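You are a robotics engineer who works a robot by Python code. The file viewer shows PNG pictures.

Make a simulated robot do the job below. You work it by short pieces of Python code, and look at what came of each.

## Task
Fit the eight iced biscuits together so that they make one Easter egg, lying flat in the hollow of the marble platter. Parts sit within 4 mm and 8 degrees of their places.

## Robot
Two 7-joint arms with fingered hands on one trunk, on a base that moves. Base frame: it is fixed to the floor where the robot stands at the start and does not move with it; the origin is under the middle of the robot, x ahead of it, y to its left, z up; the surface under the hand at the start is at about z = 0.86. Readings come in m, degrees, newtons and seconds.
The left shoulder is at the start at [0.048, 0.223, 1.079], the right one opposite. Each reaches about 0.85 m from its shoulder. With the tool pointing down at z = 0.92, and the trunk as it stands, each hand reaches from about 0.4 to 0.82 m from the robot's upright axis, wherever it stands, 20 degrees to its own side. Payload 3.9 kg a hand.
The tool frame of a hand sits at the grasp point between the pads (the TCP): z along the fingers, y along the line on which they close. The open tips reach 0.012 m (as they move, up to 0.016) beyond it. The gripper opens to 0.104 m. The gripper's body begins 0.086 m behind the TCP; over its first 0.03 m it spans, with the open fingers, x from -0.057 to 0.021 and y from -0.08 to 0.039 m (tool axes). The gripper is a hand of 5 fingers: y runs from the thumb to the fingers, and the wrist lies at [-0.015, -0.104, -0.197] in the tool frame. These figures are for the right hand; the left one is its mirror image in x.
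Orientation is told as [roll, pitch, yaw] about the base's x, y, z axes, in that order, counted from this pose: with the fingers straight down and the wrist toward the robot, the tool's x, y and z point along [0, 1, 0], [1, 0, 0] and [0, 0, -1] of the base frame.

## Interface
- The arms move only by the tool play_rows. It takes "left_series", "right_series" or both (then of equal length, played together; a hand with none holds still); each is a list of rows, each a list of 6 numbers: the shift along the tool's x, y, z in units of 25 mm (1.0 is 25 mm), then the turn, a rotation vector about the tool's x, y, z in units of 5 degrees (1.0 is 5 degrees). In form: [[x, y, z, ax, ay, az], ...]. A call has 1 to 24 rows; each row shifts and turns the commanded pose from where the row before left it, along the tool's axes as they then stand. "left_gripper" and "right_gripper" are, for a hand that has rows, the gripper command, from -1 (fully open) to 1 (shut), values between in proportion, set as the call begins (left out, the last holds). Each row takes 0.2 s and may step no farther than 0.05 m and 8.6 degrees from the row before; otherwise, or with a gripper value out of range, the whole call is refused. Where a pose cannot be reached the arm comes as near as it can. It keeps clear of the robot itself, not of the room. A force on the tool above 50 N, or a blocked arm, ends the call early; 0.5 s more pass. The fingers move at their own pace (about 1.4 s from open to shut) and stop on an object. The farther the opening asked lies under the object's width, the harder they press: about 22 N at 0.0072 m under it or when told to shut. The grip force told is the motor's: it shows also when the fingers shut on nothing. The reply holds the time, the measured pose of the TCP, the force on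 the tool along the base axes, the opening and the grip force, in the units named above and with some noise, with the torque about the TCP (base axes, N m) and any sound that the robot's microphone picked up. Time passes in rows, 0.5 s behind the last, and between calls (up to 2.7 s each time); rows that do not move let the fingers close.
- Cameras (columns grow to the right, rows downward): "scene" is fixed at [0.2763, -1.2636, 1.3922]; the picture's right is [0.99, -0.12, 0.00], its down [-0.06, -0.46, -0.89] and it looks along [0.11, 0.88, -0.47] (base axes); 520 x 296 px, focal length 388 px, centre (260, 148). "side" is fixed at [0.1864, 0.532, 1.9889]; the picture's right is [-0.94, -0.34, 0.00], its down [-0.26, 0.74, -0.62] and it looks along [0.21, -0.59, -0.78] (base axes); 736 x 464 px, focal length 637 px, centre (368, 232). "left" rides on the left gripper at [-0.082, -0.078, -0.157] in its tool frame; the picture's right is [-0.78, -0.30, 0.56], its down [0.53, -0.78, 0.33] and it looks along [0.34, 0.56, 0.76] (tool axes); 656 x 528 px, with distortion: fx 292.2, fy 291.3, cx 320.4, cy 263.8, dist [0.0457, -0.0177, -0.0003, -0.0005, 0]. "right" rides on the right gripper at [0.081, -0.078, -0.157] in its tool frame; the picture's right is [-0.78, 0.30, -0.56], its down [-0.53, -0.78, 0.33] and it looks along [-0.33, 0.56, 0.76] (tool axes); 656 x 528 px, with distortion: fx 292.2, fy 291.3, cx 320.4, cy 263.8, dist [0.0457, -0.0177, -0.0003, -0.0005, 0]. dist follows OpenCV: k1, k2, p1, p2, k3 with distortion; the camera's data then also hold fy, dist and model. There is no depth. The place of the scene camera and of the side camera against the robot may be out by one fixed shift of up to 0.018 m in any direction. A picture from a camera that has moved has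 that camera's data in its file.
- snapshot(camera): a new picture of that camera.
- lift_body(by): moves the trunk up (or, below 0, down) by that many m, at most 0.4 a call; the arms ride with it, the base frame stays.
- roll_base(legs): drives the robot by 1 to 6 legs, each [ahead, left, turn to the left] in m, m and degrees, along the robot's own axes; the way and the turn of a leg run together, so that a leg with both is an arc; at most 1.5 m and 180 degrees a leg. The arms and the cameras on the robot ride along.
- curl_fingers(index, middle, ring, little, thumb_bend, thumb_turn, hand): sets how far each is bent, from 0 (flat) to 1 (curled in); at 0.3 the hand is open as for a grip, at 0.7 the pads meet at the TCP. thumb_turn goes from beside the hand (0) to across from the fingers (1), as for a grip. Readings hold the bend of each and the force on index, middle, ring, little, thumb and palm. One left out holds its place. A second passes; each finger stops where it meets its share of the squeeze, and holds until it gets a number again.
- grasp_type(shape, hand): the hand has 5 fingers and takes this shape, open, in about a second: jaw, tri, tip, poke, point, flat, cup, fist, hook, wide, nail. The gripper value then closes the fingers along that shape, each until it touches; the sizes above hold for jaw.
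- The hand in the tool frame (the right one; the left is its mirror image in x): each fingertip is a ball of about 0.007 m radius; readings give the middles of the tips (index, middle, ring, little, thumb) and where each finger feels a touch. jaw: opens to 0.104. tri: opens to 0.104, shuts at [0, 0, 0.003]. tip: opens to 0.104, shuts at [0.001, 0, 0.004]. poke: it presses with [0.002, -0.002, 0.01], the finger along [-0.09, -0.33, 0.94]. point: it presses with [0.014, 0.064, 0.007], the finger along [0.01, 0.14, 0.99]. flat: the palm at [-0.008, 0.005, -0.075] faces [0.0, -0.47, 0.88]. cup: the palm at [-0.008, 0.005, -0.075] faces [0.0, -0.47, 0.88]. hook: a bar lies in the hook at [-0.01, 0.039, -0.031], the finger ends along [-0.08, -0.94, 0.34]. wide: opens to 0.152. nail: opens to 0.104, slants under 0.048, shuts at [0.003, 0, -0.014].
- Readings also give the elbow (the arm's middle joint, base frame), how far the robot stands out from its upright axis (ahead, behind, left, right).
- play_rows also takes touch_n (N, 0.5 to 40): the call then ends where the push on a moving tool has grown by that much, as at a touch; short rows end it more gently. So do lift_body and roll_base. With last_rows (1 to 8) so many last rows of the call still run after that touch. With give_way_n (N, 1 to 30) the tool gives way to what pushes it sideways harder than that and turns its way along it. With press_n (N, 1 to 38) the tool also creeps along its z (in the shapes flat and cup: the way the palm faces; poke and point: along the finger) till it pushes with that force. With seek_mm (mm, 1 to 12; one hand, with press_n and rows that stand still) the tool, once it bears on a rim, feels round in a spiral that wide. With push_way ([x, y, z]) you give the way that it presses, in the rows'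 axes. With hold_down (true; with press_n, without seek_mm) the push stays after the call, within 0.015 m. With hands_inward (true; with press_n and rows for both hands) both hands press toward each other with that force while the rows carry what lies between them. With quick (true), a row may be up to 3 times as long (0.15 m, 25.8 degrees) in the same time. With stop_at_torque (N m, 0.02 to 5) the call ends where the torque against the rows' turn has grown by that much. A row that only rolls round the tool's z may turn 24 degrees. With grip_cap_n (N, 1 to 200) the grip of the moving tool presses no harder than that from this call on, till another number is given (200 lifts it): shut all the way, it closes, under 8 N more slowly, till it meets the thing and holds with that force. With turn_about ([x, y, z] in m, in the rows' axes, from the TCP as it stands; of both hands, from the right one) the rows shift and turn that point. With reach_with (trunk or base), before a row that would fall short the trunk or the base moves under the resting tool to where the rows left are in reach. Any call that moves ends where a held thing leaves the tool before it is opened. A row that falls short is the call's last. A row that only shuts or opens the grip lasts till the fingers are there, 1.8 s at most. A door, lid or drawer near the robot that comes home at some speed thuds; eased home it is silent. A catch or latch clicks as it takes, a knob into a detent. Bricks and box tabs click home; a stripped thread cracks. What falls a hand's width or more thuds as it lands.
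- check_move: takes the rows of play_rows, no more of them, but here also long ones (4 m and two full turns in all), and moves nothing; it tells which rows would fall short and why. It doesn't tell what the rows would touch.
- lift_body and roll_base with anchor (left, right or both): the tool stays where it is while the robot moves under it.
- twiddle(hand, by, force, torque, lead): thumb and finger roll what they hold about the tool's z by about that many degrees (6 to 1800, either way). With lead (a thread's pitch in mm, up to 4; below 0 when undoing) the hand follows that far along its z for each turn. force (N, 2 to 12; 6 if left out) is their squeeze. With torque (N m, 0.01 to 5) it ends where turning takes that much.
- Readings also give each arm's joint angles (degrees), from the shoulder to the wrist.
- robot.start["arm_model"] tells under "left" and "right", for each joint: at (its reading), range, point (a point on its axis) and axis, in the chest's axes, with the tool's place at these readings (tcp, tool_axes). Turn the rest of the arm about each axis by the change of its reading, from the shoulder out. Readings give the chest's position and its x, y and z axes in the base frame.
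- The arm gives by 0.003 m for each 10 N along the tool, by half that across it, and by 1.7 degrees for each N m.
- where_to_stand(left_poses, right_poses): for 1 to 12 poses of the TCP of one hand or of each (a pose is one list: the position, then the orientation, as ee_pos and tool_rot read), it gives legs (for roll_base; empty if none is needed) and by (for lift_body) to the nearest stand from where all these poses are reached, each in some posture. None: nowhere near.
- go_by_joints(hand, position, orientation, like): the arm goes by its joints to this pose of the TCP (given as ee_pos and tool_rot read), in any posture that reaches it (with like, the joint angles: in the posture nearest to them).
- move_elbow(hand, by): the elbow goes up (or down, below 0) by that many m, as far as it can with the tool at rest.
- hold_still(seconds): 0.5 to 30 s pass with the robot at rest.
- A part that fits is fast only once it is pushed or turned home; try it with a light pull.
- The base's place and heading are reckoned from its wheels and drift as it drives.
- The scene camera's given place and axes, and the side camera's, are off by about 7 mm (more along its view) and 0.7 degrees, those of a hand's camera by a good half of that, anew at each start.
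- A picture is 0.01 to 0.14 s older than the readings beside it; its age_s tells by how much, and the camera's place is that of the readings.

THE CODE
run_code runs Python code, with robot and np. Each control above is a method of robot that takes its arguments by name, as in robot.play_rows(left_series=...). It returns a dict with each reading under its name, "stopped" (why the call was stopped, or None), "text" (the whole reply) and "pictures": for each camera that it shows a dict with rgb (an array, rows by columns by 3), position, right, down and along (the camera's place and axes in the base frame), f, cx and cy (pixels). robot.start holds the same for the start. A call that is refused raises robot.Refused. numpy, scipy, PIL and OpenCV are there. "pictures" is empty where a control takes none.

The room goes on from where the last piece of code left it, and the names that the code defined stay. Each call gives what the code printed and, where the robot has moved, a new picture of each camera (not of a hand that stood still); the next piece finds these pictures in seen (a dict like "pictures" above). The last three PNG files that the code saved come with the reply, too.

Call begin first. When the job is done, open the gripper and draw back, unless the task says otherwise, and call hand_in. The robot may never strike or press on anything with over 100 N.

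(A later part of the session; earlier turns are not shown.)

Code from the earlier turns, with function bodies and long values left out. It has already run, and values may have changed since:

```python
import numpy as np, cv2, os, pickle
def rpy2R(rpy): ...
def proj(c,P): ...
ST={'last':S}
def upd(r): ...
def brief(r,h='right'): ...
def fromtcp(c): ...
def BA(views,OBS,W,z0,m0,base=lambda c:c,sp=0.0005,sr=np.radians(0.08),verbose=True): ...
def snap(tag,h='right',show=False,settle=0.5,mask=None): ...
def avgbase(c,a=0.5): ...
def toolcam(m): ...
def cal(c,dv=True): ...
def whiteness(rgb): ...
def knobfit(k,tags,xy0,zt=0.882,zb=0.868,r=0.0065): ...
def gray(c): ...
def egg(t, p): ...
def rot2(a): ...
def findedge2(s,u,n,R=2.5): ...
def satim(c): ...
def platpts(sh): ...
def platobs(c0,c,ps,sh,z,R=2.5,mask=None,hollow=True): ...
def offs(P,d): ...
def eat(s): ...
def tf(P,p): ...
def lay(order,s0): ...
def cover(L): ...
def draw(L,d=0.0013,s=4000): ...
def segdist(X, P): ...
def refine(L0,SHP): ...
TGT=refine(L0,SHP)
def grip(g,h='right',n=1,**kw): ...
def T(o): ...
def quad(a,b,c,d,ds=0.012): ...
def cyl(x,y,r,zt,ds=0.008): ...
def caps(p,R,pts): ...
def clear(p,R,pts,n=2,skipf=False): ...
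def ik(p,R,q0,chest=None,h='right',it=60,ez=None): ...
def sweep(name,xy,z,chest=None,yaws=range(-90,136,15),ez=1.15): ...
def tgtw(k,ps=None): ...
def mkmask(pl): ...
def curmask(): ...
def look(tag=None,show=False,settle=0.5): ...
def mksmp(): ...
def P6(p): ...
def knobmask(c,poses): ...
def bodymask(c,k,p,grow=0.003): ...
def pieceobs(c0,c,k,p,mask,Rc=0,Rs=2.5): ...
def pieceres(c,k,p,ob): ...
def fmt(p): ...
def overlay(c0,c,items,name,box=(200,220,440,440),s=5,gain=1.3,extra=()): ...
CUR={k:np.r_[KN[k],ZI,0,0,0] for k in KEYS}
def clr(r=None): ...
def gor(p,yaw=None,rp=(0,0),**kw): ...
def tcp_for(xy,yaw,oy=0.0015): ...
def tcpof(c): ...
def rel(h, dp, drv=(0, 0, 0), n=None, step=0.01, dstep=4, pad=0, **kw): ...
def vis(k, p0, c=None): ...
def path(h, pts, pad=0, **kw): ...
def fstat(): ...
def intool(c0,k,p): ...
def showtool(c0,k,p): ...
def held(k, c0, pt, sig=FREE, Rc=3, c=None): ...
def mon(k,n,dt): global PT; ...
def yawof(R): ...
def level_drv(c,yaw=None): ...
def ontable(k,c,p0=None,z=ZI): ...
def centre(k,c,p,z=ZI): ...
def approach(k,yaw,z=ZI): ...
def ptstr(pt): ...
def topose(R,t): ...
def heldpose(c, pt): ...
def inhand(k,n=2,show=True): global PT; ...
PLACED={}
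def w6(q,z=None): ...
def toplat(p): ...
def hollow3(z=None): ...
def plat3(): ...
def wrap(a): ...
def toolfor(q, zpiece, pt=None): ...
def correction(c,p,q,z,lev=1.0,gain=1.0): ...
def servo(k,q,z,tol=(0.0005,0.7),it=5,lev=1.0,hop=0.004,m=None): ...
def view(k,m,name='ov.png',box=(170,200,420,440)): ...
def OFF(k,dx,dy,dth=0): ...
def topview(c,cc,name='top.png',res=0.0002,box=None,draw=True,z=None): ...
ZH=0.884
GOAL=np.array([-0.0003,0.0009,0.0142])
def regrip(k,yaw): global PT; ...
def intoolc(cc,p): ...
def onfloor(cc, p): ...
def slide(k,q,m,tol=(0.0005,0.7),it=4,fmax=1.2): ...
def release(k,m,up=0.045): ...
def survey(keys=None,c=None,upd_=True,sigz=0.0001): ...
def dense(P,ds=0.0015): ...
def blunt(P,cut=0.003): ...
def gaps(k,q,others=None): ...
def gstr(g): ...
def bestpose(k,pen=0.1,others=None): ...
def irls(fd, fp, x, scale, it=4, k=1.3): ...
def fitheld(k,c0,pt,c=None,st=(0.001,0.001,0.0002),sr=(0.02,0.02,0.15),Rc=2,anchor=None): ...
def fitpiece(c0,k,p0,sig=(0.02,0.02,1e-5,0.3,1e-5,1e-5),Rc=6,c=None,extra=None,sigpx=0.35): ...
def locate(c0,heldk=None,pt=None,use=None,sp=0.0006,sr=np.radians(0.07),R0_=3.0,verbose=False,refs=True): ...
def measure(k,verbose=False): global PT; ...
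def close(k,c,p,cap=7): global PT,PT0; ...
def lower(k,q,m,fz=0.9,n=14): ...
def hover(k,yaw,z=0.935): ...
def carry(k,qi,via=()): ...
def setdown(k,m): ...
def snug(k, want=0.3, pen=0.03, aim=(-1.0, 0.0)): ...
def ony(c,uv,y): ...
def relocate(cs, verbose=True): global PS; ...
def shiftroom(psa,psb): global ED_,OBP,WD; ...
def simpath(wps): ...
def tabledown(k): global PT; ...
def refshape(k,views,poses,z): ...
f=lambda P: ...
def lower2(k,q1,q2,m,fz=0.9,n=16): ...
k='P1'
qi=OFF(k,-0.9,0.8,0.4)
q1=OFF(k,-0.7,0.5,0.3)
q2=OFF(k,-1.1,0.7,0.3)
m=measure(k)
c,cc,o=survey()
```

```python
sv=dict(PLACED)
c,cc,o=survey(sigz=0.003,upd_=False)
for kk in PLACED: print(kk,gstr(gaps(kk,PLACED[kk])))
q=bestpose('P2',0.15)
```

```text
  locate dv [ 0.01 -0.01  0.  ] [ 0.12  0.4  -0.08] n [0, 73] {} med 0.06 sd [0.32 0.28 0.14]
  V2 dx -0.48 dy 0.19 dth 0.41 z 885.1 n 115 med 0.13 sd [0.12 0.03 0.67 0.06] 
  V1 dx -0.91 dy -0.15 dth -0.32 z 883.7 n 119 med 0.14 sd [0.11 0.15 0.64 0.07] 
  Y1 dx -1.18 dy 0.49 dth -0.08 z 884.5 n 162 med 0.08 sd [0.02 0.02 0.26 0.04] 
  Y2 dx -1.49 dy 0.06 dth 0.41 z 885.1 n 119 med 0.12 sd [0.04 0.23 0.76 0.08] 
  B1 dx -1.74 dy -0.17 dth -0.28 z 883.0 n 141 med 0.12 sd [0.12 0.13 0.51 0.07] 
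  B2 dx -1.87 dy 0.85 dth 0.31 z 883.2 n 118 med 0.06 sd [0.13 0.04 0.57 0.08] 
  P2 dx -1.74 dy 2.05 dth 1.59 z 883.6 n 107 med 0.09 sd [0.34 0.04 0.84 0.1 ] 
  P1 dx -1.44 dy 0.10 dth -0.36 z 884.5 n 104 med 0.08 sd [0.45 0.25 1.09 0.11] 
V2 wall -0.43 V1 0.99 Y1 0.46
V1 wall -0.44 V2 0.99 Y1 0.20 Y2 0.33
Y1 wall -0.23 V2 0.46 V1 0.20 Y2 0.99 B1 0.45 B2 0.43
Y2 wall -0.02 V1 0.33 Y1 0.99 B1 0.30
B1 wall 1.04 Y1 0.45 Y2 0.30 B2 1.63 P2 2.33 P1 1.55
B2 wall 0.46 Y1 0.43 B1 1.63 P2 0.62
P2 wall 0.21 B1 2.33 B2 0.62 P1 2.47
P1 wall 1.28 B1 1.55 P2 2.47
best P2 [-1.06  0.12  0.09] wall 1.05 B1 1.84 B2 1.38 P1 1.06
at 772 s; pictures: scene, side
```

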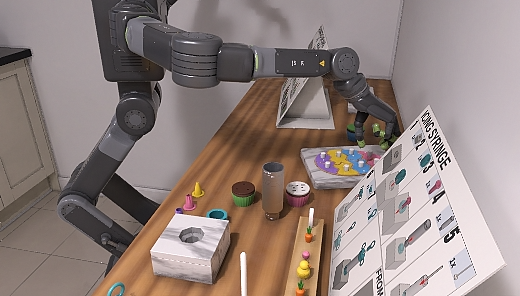

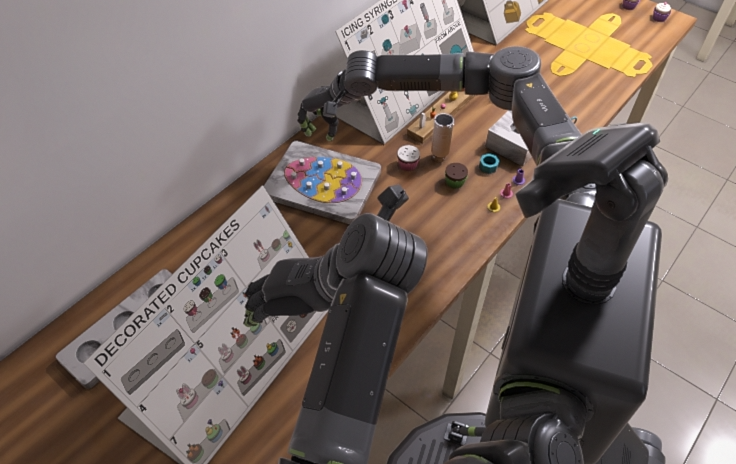

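```python
print(GOAL)
w=w6(PLACED['P2']); print(w, w6(PLACED['P1']), w6(PLACED['B2']))
simpath([([*w[:2],0.965],-45),([*w[:2],0.899],-45),([w[0]+0.004,w[1]-0.007,0.899],-45)])
```

```text
[-0.0003  0.0009  0.0142]
[ 0.70136656 -0.37602857  0.884       1.33601919  0.          0.        ] [ 0.70087815 -0.42266381  0.884      -2.94101636  0.          0.        ] [ 0.65542129 -0.35938327  0.884       1.71243929  0.          0.        ]
[ 0.70136656 -0.37602857  0.965     ] -45 err 0.0000 [ 88.  44. -94.  73.  53. -75.  80.] [(0.063, 'fing', 'wall'), (0.064, 'knuck', 'wall'), (0.081, 'curl', 'wall'), (0.099, 'hand', 'wall'), (0.103, 'cam', 'cupsign')]
[ 0.70136656 -0.37602857  0.899     ] -45 err 0.0001 [ 82.  43. -95.  69.  50. -69.  84.] [(0.063, 'fing', 'wall'), (0.066, 'knuck', 'wall'), (0.097, 'curl', 'wall'), (0.1, 'thumb', 'green'), (0.102, 'hand', 'wall')]
[ 0.70536656 -0.38302857  0.899     ] -45 err 0.0000 [ 82.  42. -95.  67.  50. -68.  83.] [(0.057, 'fing', 'wall'), (0.06, 'knuck', 'wall'), (0.091, 'curl', 'wall'), (0.096, 'hand', 'wall'), (0.1, 'thumb', 'green')]
at 772 s; pictures: none, as the robot has not moved
```

```python
k='P2'; yaw=-45
w=w6(PLACED[k]); CUR[k]=w.copy()
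gor([*tcp_for(w[:2],yaw),0.965],yaw,step=0.015)
gor([*tcp_for(w[:2],yaw),0.935],yaw,step=0.012); grip(0.55)
c,p=approach(k,yaw,z=ZH)
def meas2(k):
    c=look(); use={a:b for a,b in PLACED.items() if a!=k}
    cc,mask=locate(c,use=use)
    p,inf=fitpiece(c,k,w6(PLACED[k]),sig=(.01,.01,1e-4,.2,1e-5,1e-5),Rc=2,c=cc)
    q=toplat(p); d=q-TGT[k]; a,_=intoolc(cc,p); PLACED[k]=q
    print('  %s dx %.2f dy %.2f dth %.2f n %d med %.2f | in tool %s | F %s ff %s'%(k,d[0]*1e3,d[1]*1e3,np.degrees(wrap(d[2])),inf['n'],inf['med'],(a*1e3).round(2),np.round(ST['last']['right_mean force'],1),ST['last']['right_finger forces']))
    return c,cc,p,a
c,cc,p,a=meas2(k); fstat()
overlay(c,cc,[(k,p,(0,255,0),0)],'ov.png',gain=1.1)
```

```text
t 774.2 stop None pos [0.6997, -0.3744, 0.9641] rot [-0.3, 0.0, -44.9] F [-0.6, 0.3, -0.4] w 0.0349 gf 0.1 q [87.4, 44.5, -92.8, 73.5, 52.4, -75.9, 80.4] elb [0.3433, -0.4393, 1.1939]
   clear [(0.065, 'fing', 'wall'), (0.068, 'knuck', 'wall')]
t 775.6 stop None pos [0.7012, -0.374, 0.9367] rot [0.4, -0.1, -45.3] F [-0.2, -0.8, 0.2] w 0.0349 gf 0.0 q [84.2, 44.0, -92.8, 72.3, 50.6, -73.1, 82.5] elb [0.3437, -0.4393, 1.1808]
   clear [(0.064, 'fing', 'wall'), (0.067, 'knuck', 'wall')]
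seen [702.0 -376.5 884.0 mm, th 76.25, tilt 0.00 -0.00] 83 0.09
  in tool [ 0.16  1.25 34.49] rpy [ -0.32  -0.15 121.18]
  in tool [ 0.3   0.96 14.94] rpy [ 1.2000e-01 -8.0000e-02  1.2124e+02]
clear [(0.064, 'fing', 'wall'), (0.068, 'knuck', 'wall')]
  w 0.0235 gf 0.1 ff [0.0, 0.0, 0.1, 0.0, 0.1, 0.1] F [0.26, 0.0, 0.12] tips [[0.0089, 0.0199, 0.0036], [-0.0091, 0.019, 0.0026], [0.0007, -0.0206, 0.0031]] touch None 
  P2 dx -1.98 dy 1.38 dth 1.33 n 36 med 0.22 | in tool [ 0.14  1.16 14.92] | F [ 0.2  0.  -0.2] ff [0.0, 0.0, 0.1, 0.1, 0.0, 0.1]
  w 0.0235 gf 0.0 ff [0.0, 0.0, 0.1, 0.1, 0.0, 0.1] F [0.21, 0.05, -0.17] tips [[0.0089, 0.0199, 0.0036], [-0.0091, 0.019, 0.0026], [0.0007, -0.0206, 0.0031]] touch None
at 781 s; pictures: scene, right, side, ov.png
```

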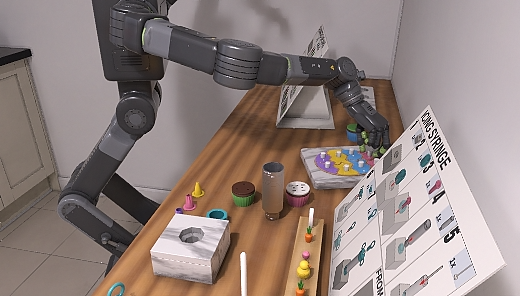

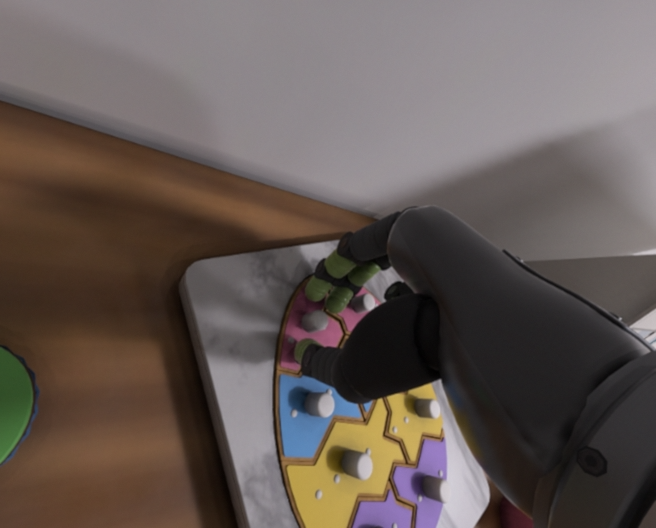

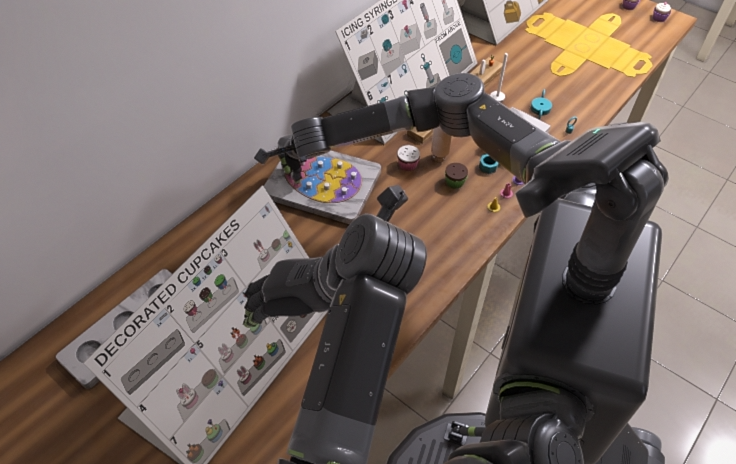

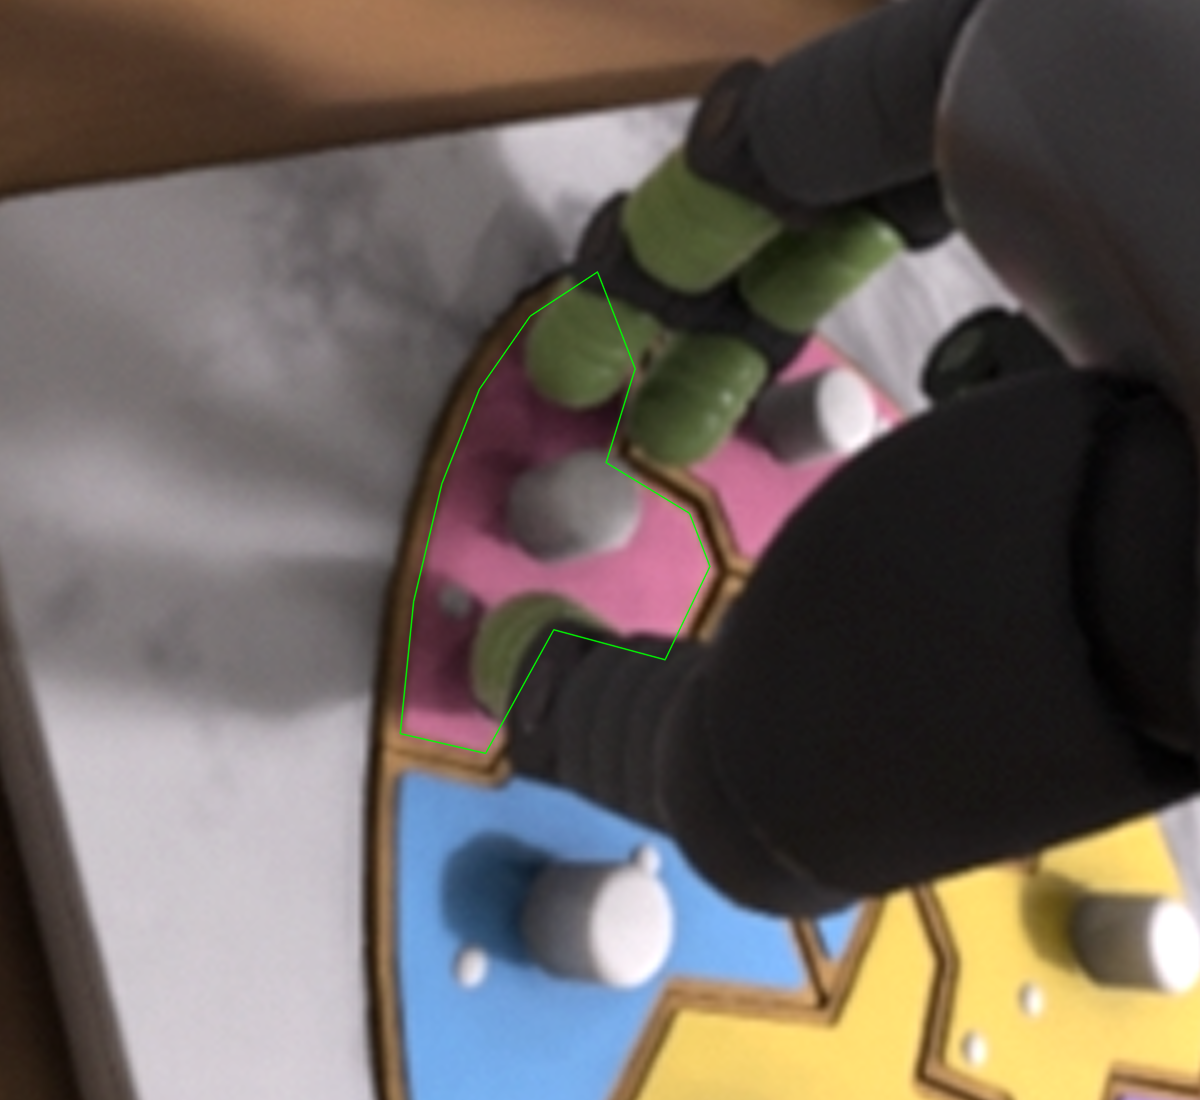

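```python
base=toplat(p)[:2].copy()
R=rpy2R([0,0,yaw]); nrm=np.array([-np.sin(np.radians(12)),np.cos(np.radians(12)),0]); th=np.array([0.0007,-0.0206,0])
goal=th+nrm*0.0145; e=a-goal; e[2]=0
rel('right',R@e,n=4); c,cc,p,a=meas2(k)
for i in range(8):
    mv=toplat(p)[:2]-base; r=(a-th)[:2]; print('     moved',(mv*1e3).round(2),'centre dist %.1f'%(np.linalg.norm(r)*1e3))
    if np.linalg.norm(mv)>0.0011 or np.hypot(*ST['last']['right_mean force'][:2])>1.5: break
    lat=np.r_[r,0]-nrm*(np.r_[r,0]@nrm)
    d=nrm*0.0008+lat*0.5; d[2]=(a[2]-0.0149)*0.5
    rel('right',R@d,n=2); c,cc,p,a=meas2(k)
overlay(c,cc,[(k,p,(0,255,0),0)],'ov.png',gain=1.1)
```

```text
P2 dx -1.18 dy 0.64 dth 1.14 n 41 med 0.08 | in tool [-2.03 -5.65 14.69] | F [-0.1 -0.2 -0.1] ff [0.0, 0.0, 0.0, 0.0, 0.0, 0.0]
     moved [ 0.8  -0.74] centre dist 15.2
  P2 dx -0.59 dy -0.05 dth 1.02 n 43 med 0.15 | in tool [-2.11 -5.83 14.88] | F [-0.3  0.6  0.1] ff [0.0, 0.0, 0.1, 0.0, 0.1, 0.1]
     moved [ 1.39 -1.43] centre dist 15.0
at 784 s; pictures: scene, right, side, ov.png
```

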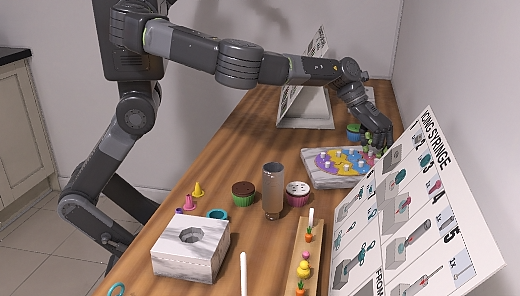

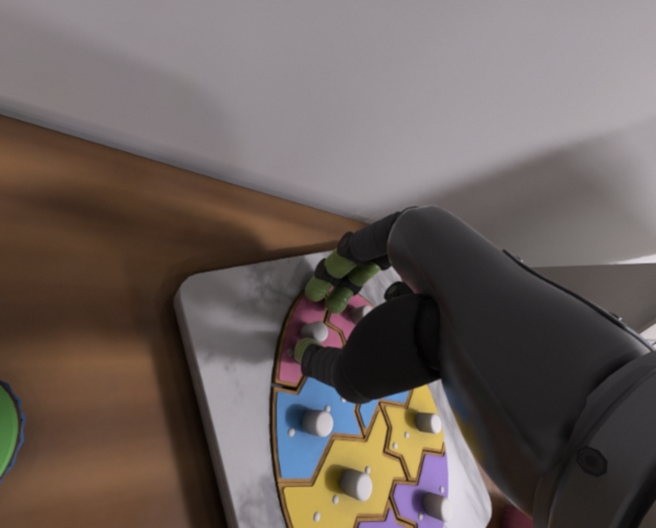

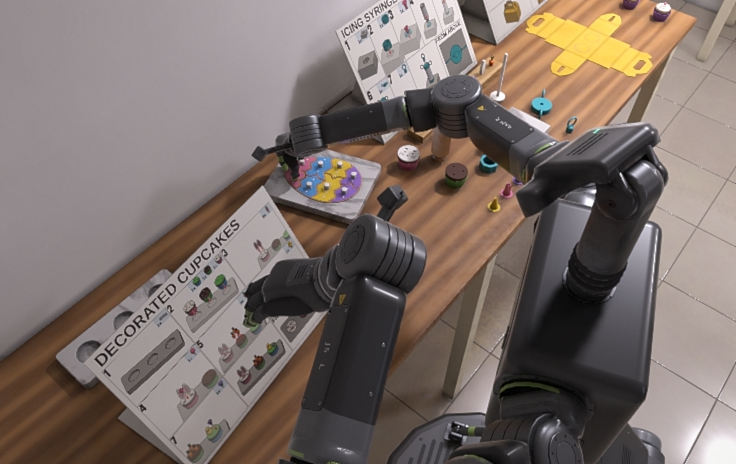

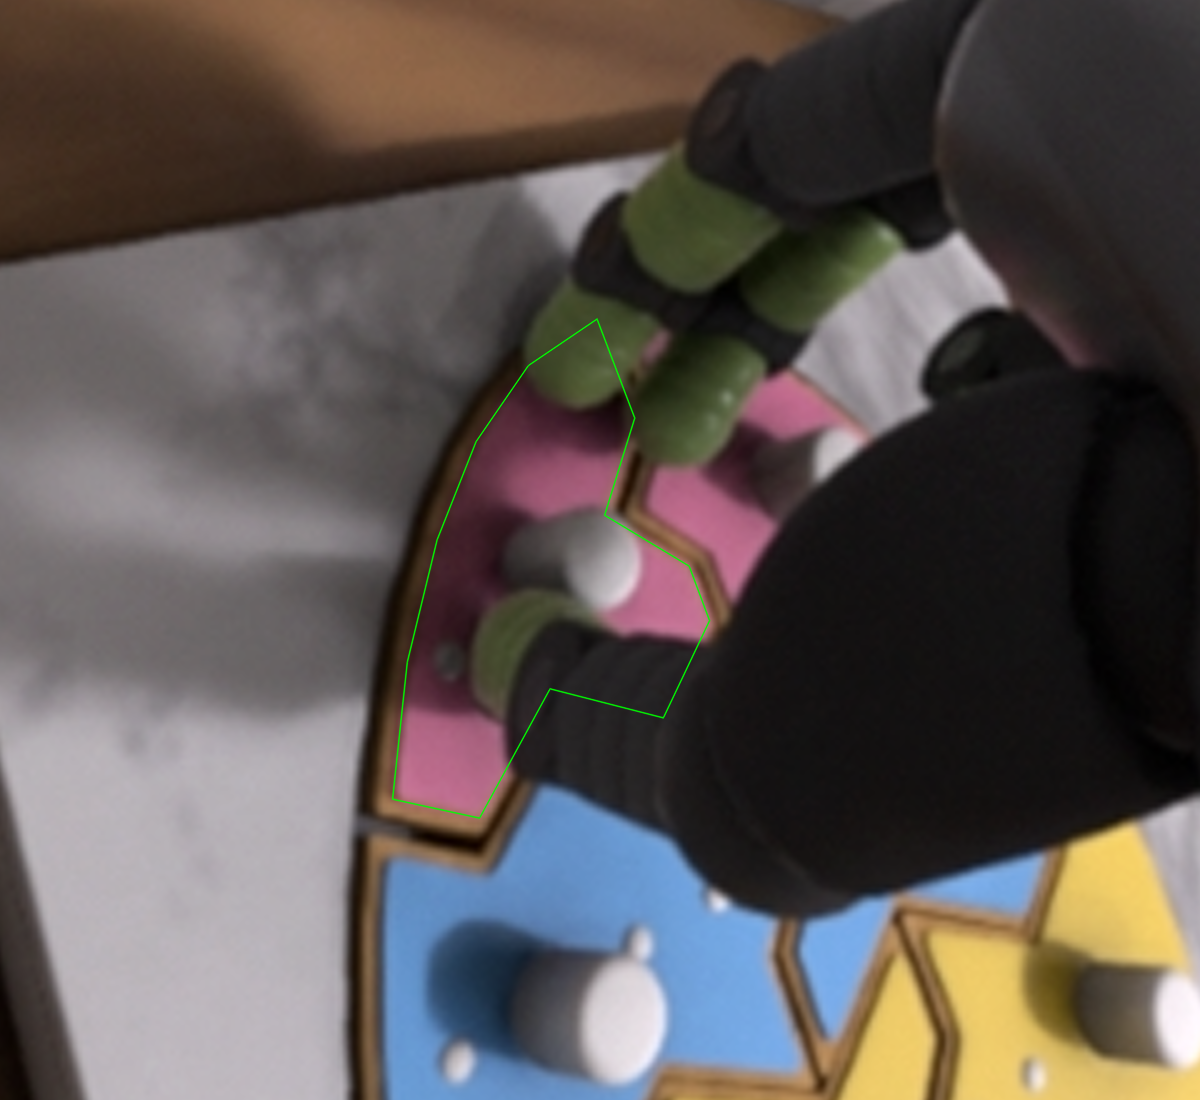

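```python
rel('right',R@(-nrm*0.006),n=3)
rel('right',(0,0,0.045),n=6)
gor([0.665,-0.46,0.965],-8,step=0.015)
c,cc,o=survey(); topview(c,cc)
print('free z'); c,cc,o=survey(sigz=0.003,upd_=False)
gor([0.62,-0.45,0.98],0,step=0.015)
print('view 2'); c2,cc2,o2=survey(upd_=False)
print('free z'); c2,cc2,o2=survey(sigz=0.003,upd_=False)
for kk in PLACED: print(kk,gstr(gaps(kk,PLACED[kk])))
```

```text
t 788.8 stop None pos [0.6625, -0.4594, 0.9648] rot [0.0, -0.1, -7.9] F [0.3, -0.3, -0.3] w 0.0235 gf 0.1 q [85.6, 63.4, -90.3, 76.3, 72.5, -50.3, 27.6] elb [0.2579, -0.5065, 1.1944]
   clear [(0.065, 'knuck', 'wall'), (0.069, 'fing', 'wall')]
  locate dv [-0.02  0.05  0.05] [ 0.54 -0.23  0.9 ] n [0, 74] {} med 0.07 sd [0.32 0.28 0.15]
  V2 dx -0.70 dy 0.14 dth 0.48 z 884.0 n 115 med 0.13 sd [0.03 0.03 0.1  0.05] 
  V1 dx -0.85 dy -0.07 dth -0.29 z 884.0 n 119 med 0.15 sd [0.03 0.04 0.1  0.07] 
  Y1 dx -1.23 dy 0.49 dth -0.02 z 884.0 n 162 med 0.10 sd [0.02 0.02 0.09 0.04] 
  Y2 dx -1.47 dy -0.26 dth 0.50 z 884.0 n 119 med 0.12 sd [0.04 0.04 0.1  0.08] 
  B1 dx -1.97 dy 0.08 dth -0.20 z 884.0 n 141 med 0.12 sd [0.04 0.04 0.1  0.07] 
  B2 dx -2.17 dy 0.83 dth 0.36 z 884.0 n 118 med 0.06 sd [0.04 0.03 0.1  0.08] 
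  P2 dx -0.46 dy 0.53 dth 1.28 z 884.0 n 107 med 0.10 sd [0.06 0.04 0.1  0.1 ] 
  P1 dx -1.25 dy 0.02 dth -0.30 z 884.0 n 104 med 0.07 sd [0.06 0.05 0.1  0.11] 
free z
  locate dv [-0.01  0.04  0.05] [ 0.53 -0.22  0.88] n [0, 74] {} med 0.07 sd [0.32 0.28 0.15]
  V2 dx -0.58 dy 0.15 dth 0.46 z 884.8 n 114 med 0.12 sd [0.11 0.03 0.68 0.06] 
  V1 dx -0.92 dy -0.16 dth -0.29 z 883.6 n 119 med 0.13 sd [0.1  0.15 0.64 0.07] 
  Y1 dx -1.24 dy 0.48 dth -0.03 z 884.2 n 162 med 0.10 sd [0.02 0.02 0.27 0.04] 
  Y2 dx -1.53 dy 0.16 dth 0.47 z 885.4 n 119 med 0.13 sd [0.04 0.23 0.77 0.08] 
  B1 dx -1.74 dy -0.13 dth -0.20 z 883.0 n 141 med 0.11 sd [0.12 0.13 0.51 0.07] 
  B2 dx -2.01 dy 0.87 dth 0.39 z 883.2 n 118 med 0.05 sd [0.13 0.04 0.58 0.08] 
  P2 dx -0.40 dy 0.54 dth 1.27 z 883.8 n 107 med 0.10 sd [0.36 0.05 0.86 0.1 ] 
  P1 dx -1.55 dy 0.16 dth -0.32 z 884.7 n 104 med 0.07 sd [0.46 0.25 1.1  0.12] 
t 791.2 stop None pos [0.6215, -0.4515, 0.9813] rot [0.0, -0.1, -0.2] F [-0.4, -0.2, 0.9] w 0.0235 gf 0.0 q [85.9, 71.0, -88.6, 86.7, 76.1, -51.1, 20.7] elb [0.2183, -0.5266, 1.2023]
   clear [(0.1, 'curl', 'syrsign'), (0.1, 'knuck', 'syrsign')]
view 2
  locate dv [-0.04 -0.04 -0.07] [ 0.29  0.22 -0.09] n [0, 111] {} med 0.08 sd [0.22 0.28 0.14]
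  V2 dx -0.14 dy 0.20 dth 0.43 z 884.0 n 115 med 0.12 sd [0.03 0.04 0.1  0.07] 
  V1 dx -0.35 dy 0.05 dth -0.37 z 884.0 n 119 med 0.11 sd [0.03 0.05 0.1  0.08] 
  Y1 dx -0.78 dy 0.49 dth -0.12 z 884.0 n 161 med 0.10 sd [0.04 0.03 0.1  0.06] 
  Y2 dx -1.04 dy -0.16 dth 0.42 z 884.0 n 119 med 0.10 sd [0.05 0.05 0.1  0.1 ] 
  B1 dx -1.72 dy 0.13 dth -0.20 z 884.0 n 140 med 0.12 sd [0.06 0.05 0.1  0.09] 
  B2 dx -1.77 dy 0.63 dth 0.19 z 884.0 n 118 med 0.16 sd [0.06 0.04 0.1  0.1 ] 
  P2 dx -0.17 dy 0.59 dth 1.21 z 884.0 n 107 med 0.12 sd [0.08 0.06 0.1  0.13] 
  P1 dx -1.00 dy -0.06 dth -0.49 z 884.0 n 100 med 0.08 sd [0.09 0.06 0.1  0.14] 
free z
  locate dv [-0.01 -0.03 -0.06] [ 0.28  0.18 -0.07] n [0, 111] {} med 0.06 sd [0.22 0.28 0.14]
  V2 dx -0.21 dy 0.22 dth 0.36 z 885.4 n 114 med 0.11 sd [0.07 0.04 0.96 0.08] 
  V1 dx -0.32 dy 0.00 dth -0.37 z 883.7 n 119 med 0.10 sd [0.07 0.18 0.85 0.08] 
  Y1 dx -0.73 dy 0.47 dth -0.09 z 883.8 n 161 med 0.10 sd [0.09 0.03 0.37 0.06] 
  Y2 dx -0.76 dy -0.43 dth 0.52 z 883.1 n 119 med 0.08 sd [0.23 0.26 0.93 0.1 ] 
  B1 dx -0.65 dy -0.42 dth -0.18 z 881.5 n 141 med 0.11 sd [0.28 0.16 0.65 0.09] 
  B2 dx -0.66 dy 0.75 dth 0.32 z 881.4 n 118 med 0.12 sd [0.36 0.05 0.83 0.11] 
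  P2 dx 0.19 dy 0.57 dth 1.11 z 883.4 n 106 med 0.10 sd [0.7  0.06 1.14 0.13] 
  P1 dx -1.29 dy 0.08 dth -0.51 z 884.5 n 100 med 0.08 sd [0.83 0.29 1.37 0.15] 
V2 wall -0.37 V1 0.94 Y1 0.44
V1 wall -0.42 V2 0.94 Y1 0.20 Y2 0.29
Y1 wall -0.20 V2 0.44 V1 0.20 Y2 0.93 B1 0.44 B2 0.37
Y2 wall -0.01 V1 0.29 Y1 0.93 B1 0.32
B1 wall 1.03 Y1 0.44 Y2 0.32 B2 1.61 P2 2.61 P1 1.55
B2 wall 0.47 Y1 0.37 B1 1.61 P2 1.68
P2 wall -0.05 B1 2.61 B2 1.68 P1 0.48
P1 wall 1.31 B1 1.55 P2 0.48
at 792 s; pictures: scene, right, side, top.png
```

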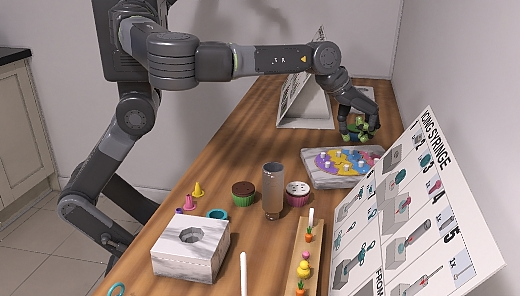

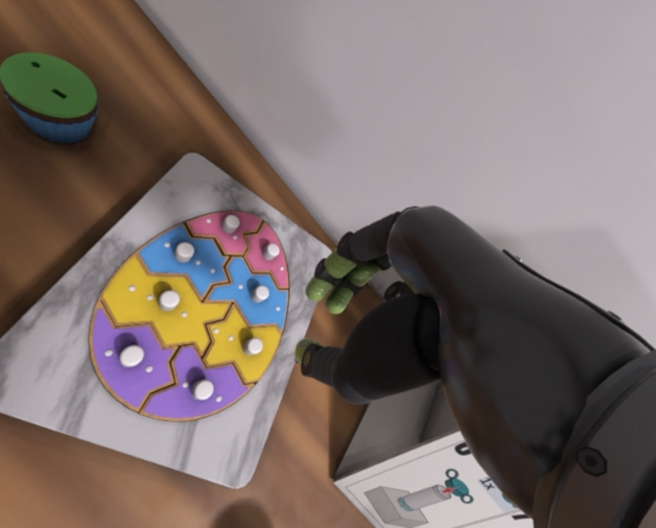

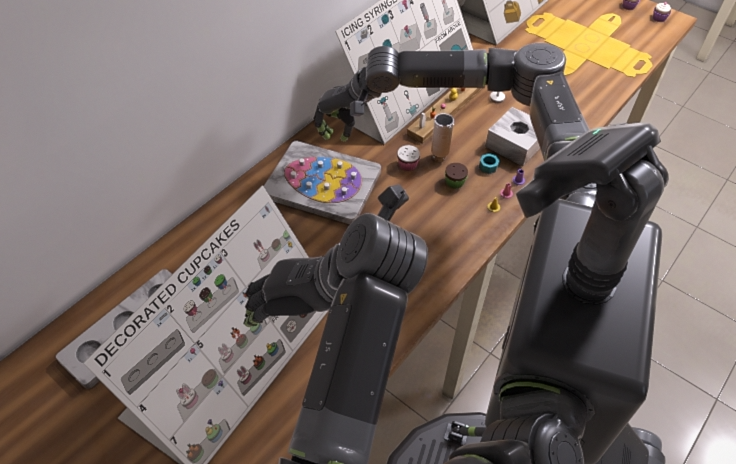

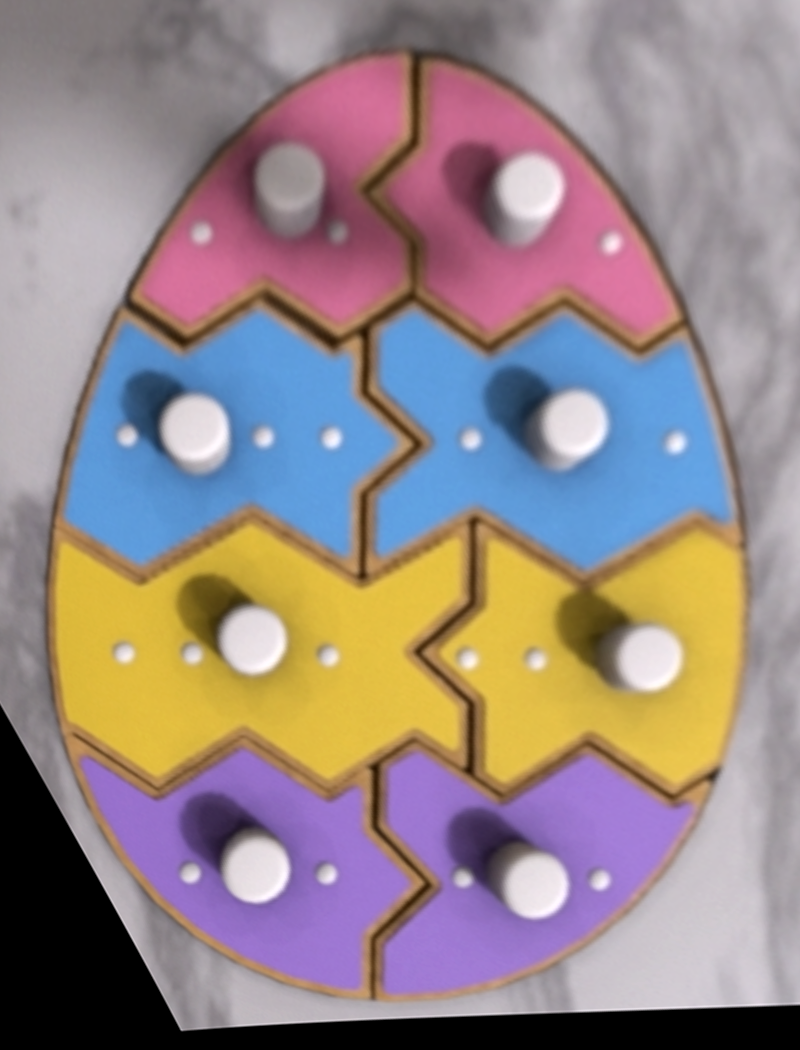

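```python
from PIL import Image
gor([0.54,-0.36,0.98],-30,step=0.02)
gor([0.50,-0.33,0.93],-45,step=0.015)
print('oblique'); c3,cc3,o3=survey(upd_=False)
im=c3['rgb'] if 'rgb' in c3 else None
P=proj(cc3,np.array([w6(q)[:3] for q in PLACED.values()])); u0,v0=P.mean(0).astype(int)
x0,y0=max(0,u0-110),max(0,v0-110)
Image.fromarray(im[y0:y0+220,x0:x0+220]).resize((1000,1000),Image.BICUBIC).save('obl.png')
gor([0.47,-0.33,1.03],-15,step=0.02)
grip(-1); upd(robot.hold_still(seconds=2.0)); brief(ST['last']); print(clr())
a=robot.start['pictures']['scene']['rgb']; b=robot.snapshot(camera='scene')['pictures']['scene']['rgb']
Image.fromarray(np.vstack([a,b])).resize((1040,1184),Image.BICUBIC).save('cmp.png')
a=robot.start['pictures']['side']['rgb']; b=robot.snapshot(camera='side')['pictures']['side']['rgb']
Image.fromarray(np.vstack([a,b])).save('cmp2.png')
```

```text
t 794.4 stop None pos [0.5393, -0.3593, 0.9797] rot [0.0, -0.1, -29.9] F [0.2, 0.2, -0.5] w 0.0235 gf 0.0 q [82.6, 70.6, -87.7, 117.6, 48.2, -79.5, 81.7] elb [0.2213, -0.5273, 1.1961]
   clear [(0.128, 'cam', 'cupsign'), (0.151, 'curl', 'white')]
t 795.9 stop None pos [0.4996, -0.3287, 0.9299] rot [0.2, 0.0, -45.1] F [0.5, 0.3, 0.4] w 0.0235 gf 0.0 q [76.8, 65.6, -89.4, 124.0, 42.3, -92.7, 105.6] elb [0.2448, -0.5132, 1.1685]
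   clear [(0.098, 'cam', 'cupsign'), (0.134, 'curl', 'white')]
oblique
  locate dv [-0.05  0.03 -0.02] [-0.31 -0.45  0.23] n [0, 59] {} med 0.08 sd [0.47 0.48 0.41]
  V2 dx -0.06 dy 0.19 dth 0.06 z 884.0 n 87 med 0.08 sd [0.07 0.11 0.1  0.17] 
  V1 dx 0.17 dy -0.69 dth 0.05 z 884.0 n 56 med 0.09 sd [0.11 0.16 0.1  0.25] 
  Y1 dx -0.82 dy 0.41 dth -0.18 z 884.0 n 132 med 0.12 sd [0.07 0.08 0.1  0.09] 
  Y2 dx -0.74 dy -0.39 dth 0.40 z 884.0 n 88 med 0.15 sd [0.1  0.14 0.1  0.19] 
  B1 dx -1.64 dy -0.16 dth -0.21 z 884.0 n 131 med 0.12 sd [0.1  0.12 0.1  0.12] 
  B2 dx -1.79 dy 0.64 dth 0.13 z 884.0 n 118 med 0.19 sd [0.09 0.09 0.1  0.14] 
  P2 dx -0.25 dy 0.46 dth 1.21 z 884.0 n 99 med 0.10 sd [0.12 0.11 0.1  0.14] 
  P1 dx -0.78 dy -0.26 dth -0.36 z 884.0 n 92 med 0.16 sd [0.12 0.13 0.1  0.21] 
t 798.7 stop None pos [0.4689, -0.3296, 1.0299] rot [0.0, 0.1, -14.9] F [0.5, 0.6, -0.6] w 0.0235 gf 0.1 q [86.0, 81.2, -79.9, 133.6, 58.7, -80.1, 69.1] elb [0.1671, -0.544, 1.2027]
   clear [(0.194, 'fing', 'white'), (0.196, 'curl', 'tube')]
t 802.3 stop None pos [0.4689, -0.3297, 1.0299] rot [0.0, 0.1, -15.0] F [-0.5, 0.4, 0.0] w 0.1036 gf 0.1 q [86.0, 81.2, -79.9, 133.6, 58.7, -80.1, 69.1] elb [0.1671, -0.544, 1.2027]
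[(0.194, 'fing', 'white'), (0.196, 'curl', 'tube')]
at 802 s; pictures: scene, right, side, obl.png, cmp.png, cmp2.png
```

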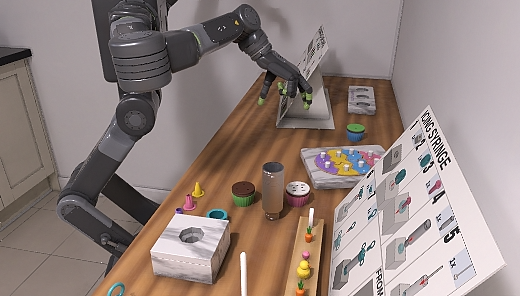

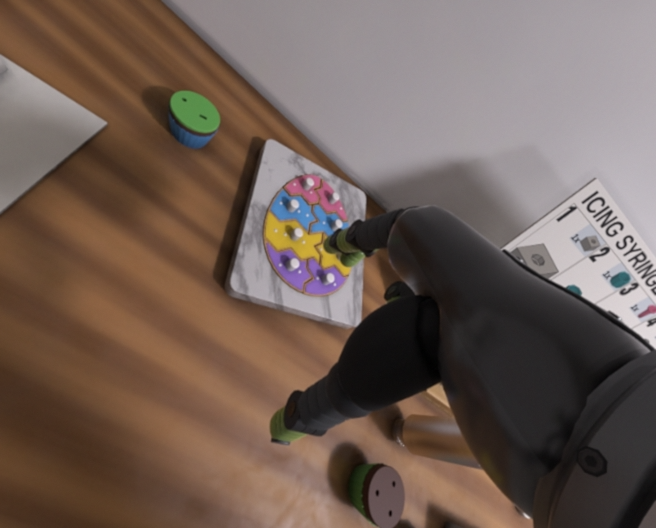

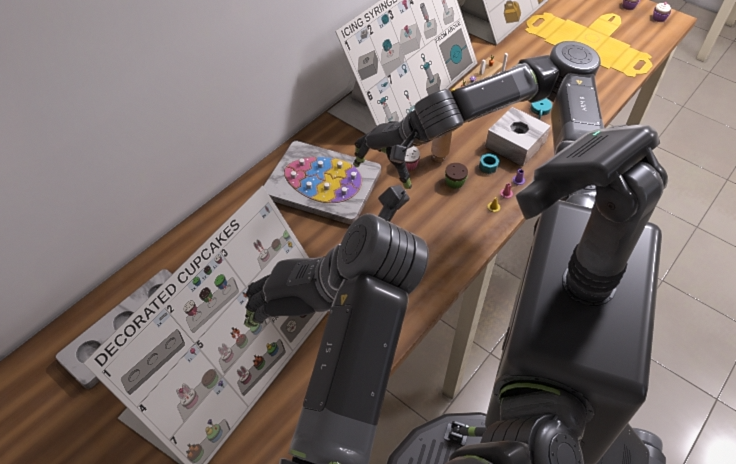

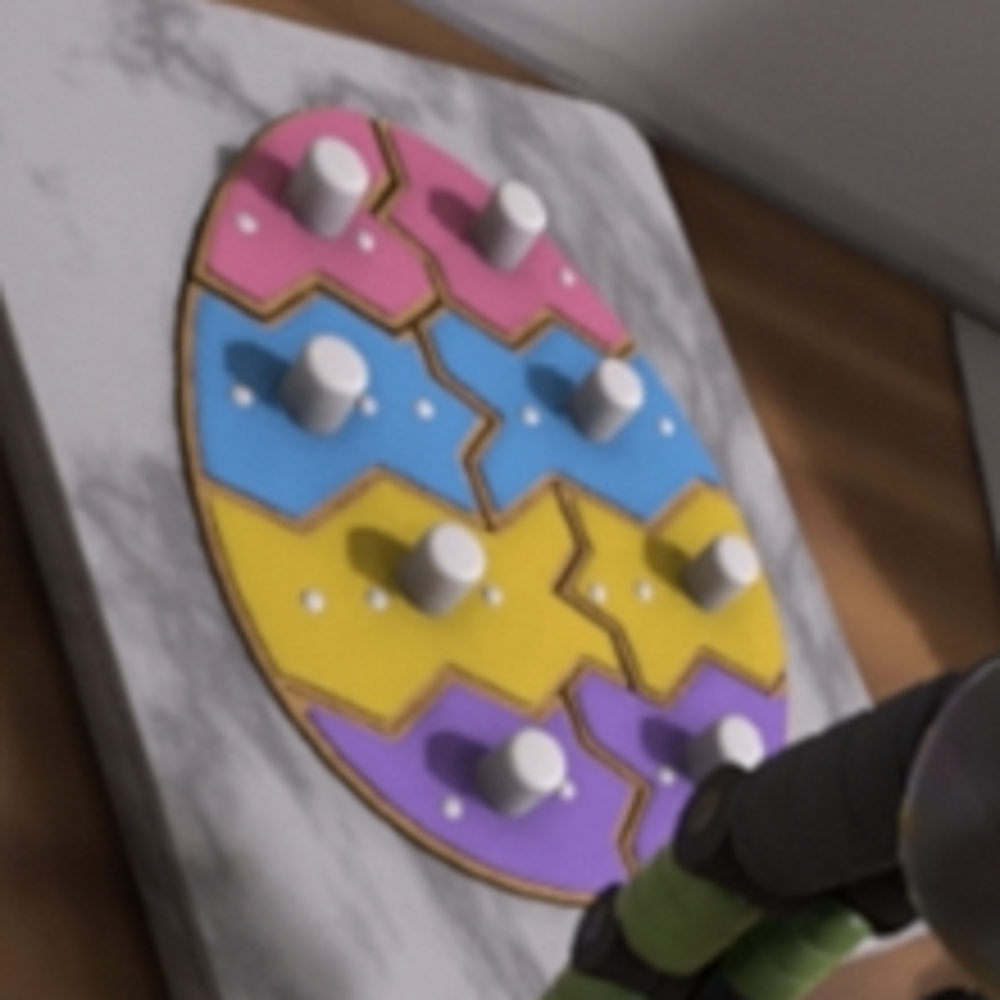

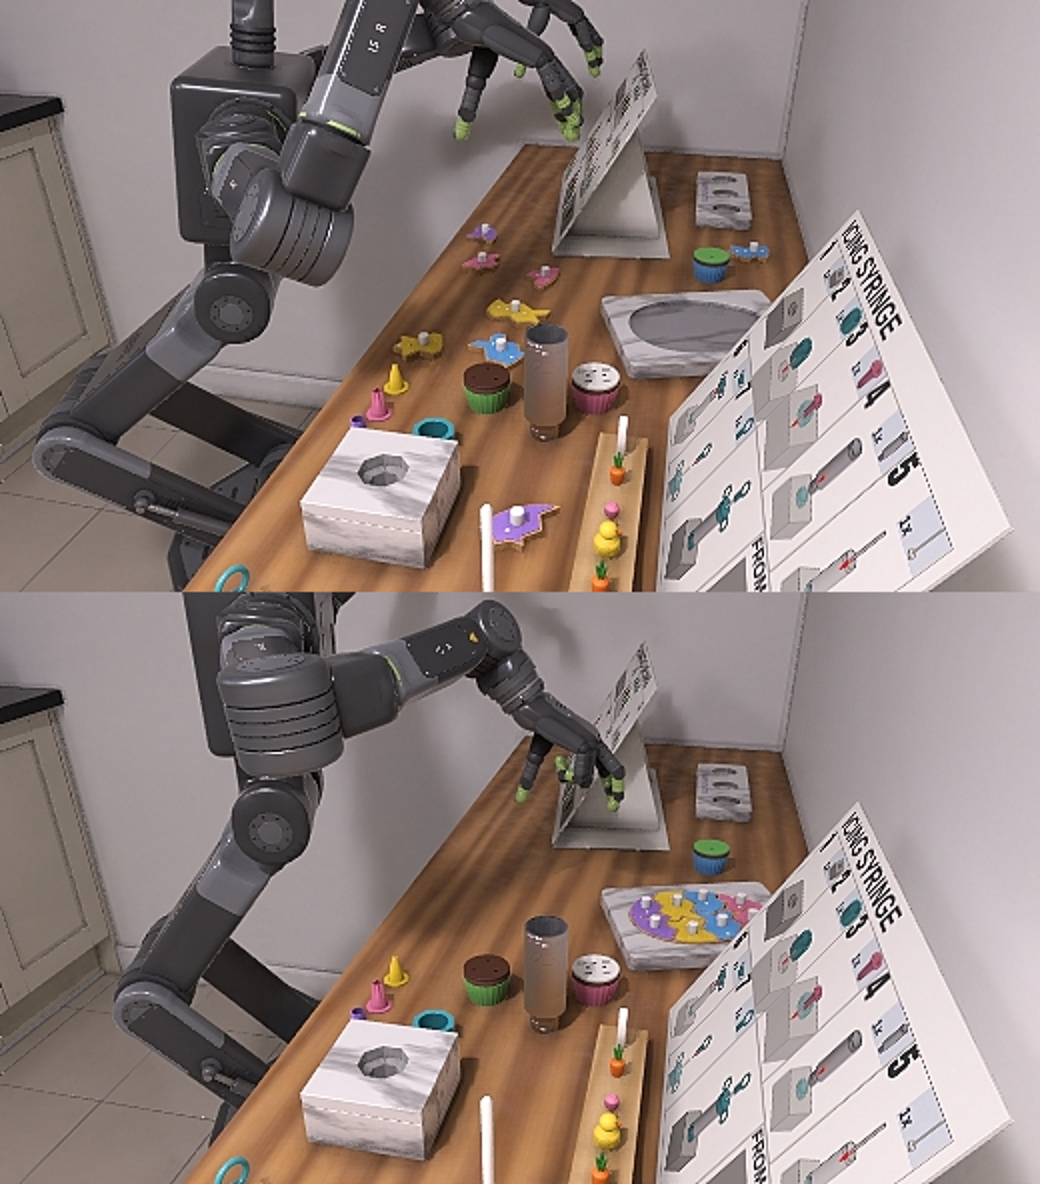

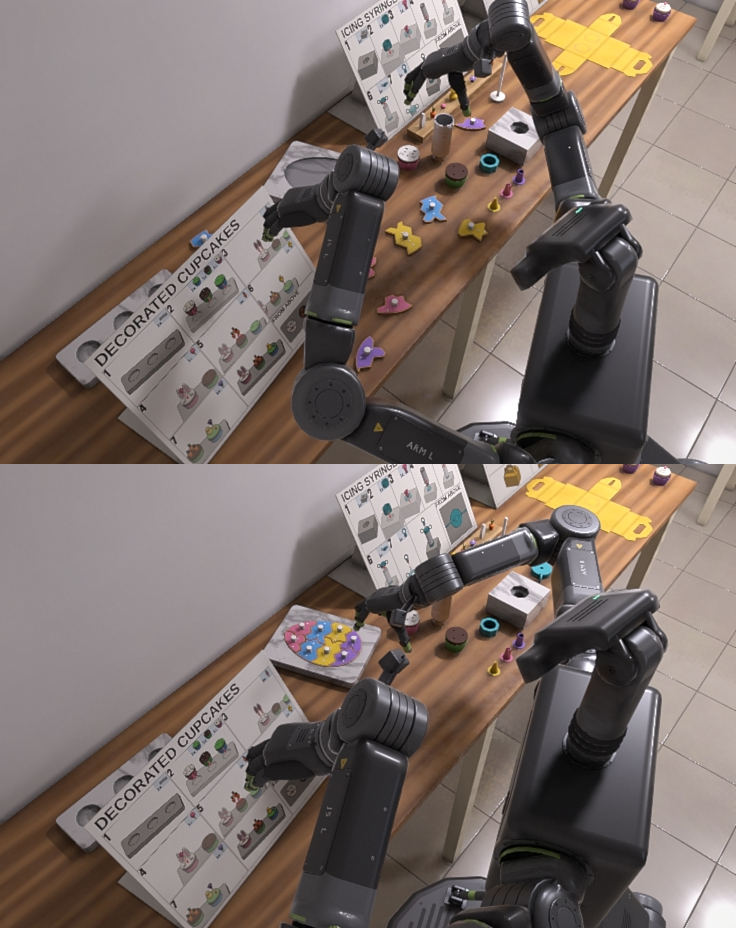

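```python
gor([0.46,-0.31,1.10],-10,step=0.02)
upd(robot.hold_still(seconds=2.0))
r=ST['last']; print({k_:v for k_,v in r.items() if k_.startswith('left') and any(s in k_ for s in ('ee_pos','open','width','force'))})
brief(r)
```

```text
t 803.5 stop None pos [0.4601, -0.3111, 1.101] rot [0.1, -0.2, -9.9] F [-0.1, 0.2, -0.2] w 0.1036 gf 0.0 q [93.1, 78.7, -72.5, 133.7, 70.5, -87.5, 63.2] elb [0.1748, -0.5409, 1.221]
   clear [(0.198, 'fing', 'cupsign'), (0.203, 'knuck', 'cupsign')]
{'left_ee_pos': [0.4107, 0.16, 1.2681], 'left_ft_force': [0.7, -0.6, 0.9], 'left_mean force': [0.09, 0.0, 0.07], 'left_width': 0.1039, 'left_gripper_force': 0.1, 'left_finger forces': [0.0, 0.1, 0.0, 0.0, 0.1, 0.0]}
t 805.5 stop None pos [0.46, -0.3116, 1.1006] rot [0.1, -0.1, -10.0] F [0.0, 0.2, -0.4] w 0.1036 gf 0.1 q [93.1, 78.8, -72.5, 133.7, 70.5, -87.5, 63.2] elb [0.1748, -0.5409, 1.221]
at 806 s; pictures: scene, right, side
```

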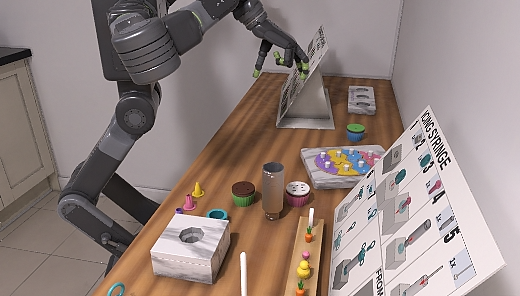

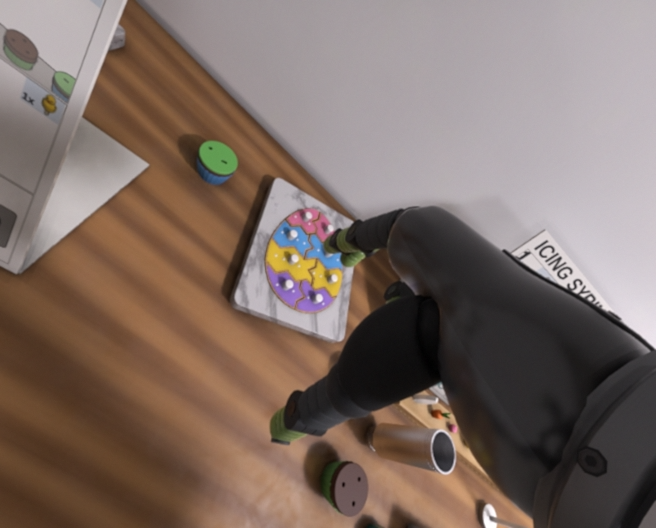

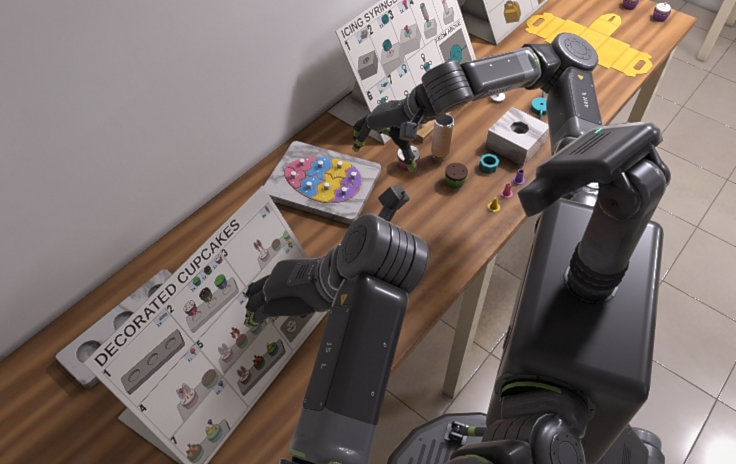

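Request:
hand_in()

```text
Handed in.
```

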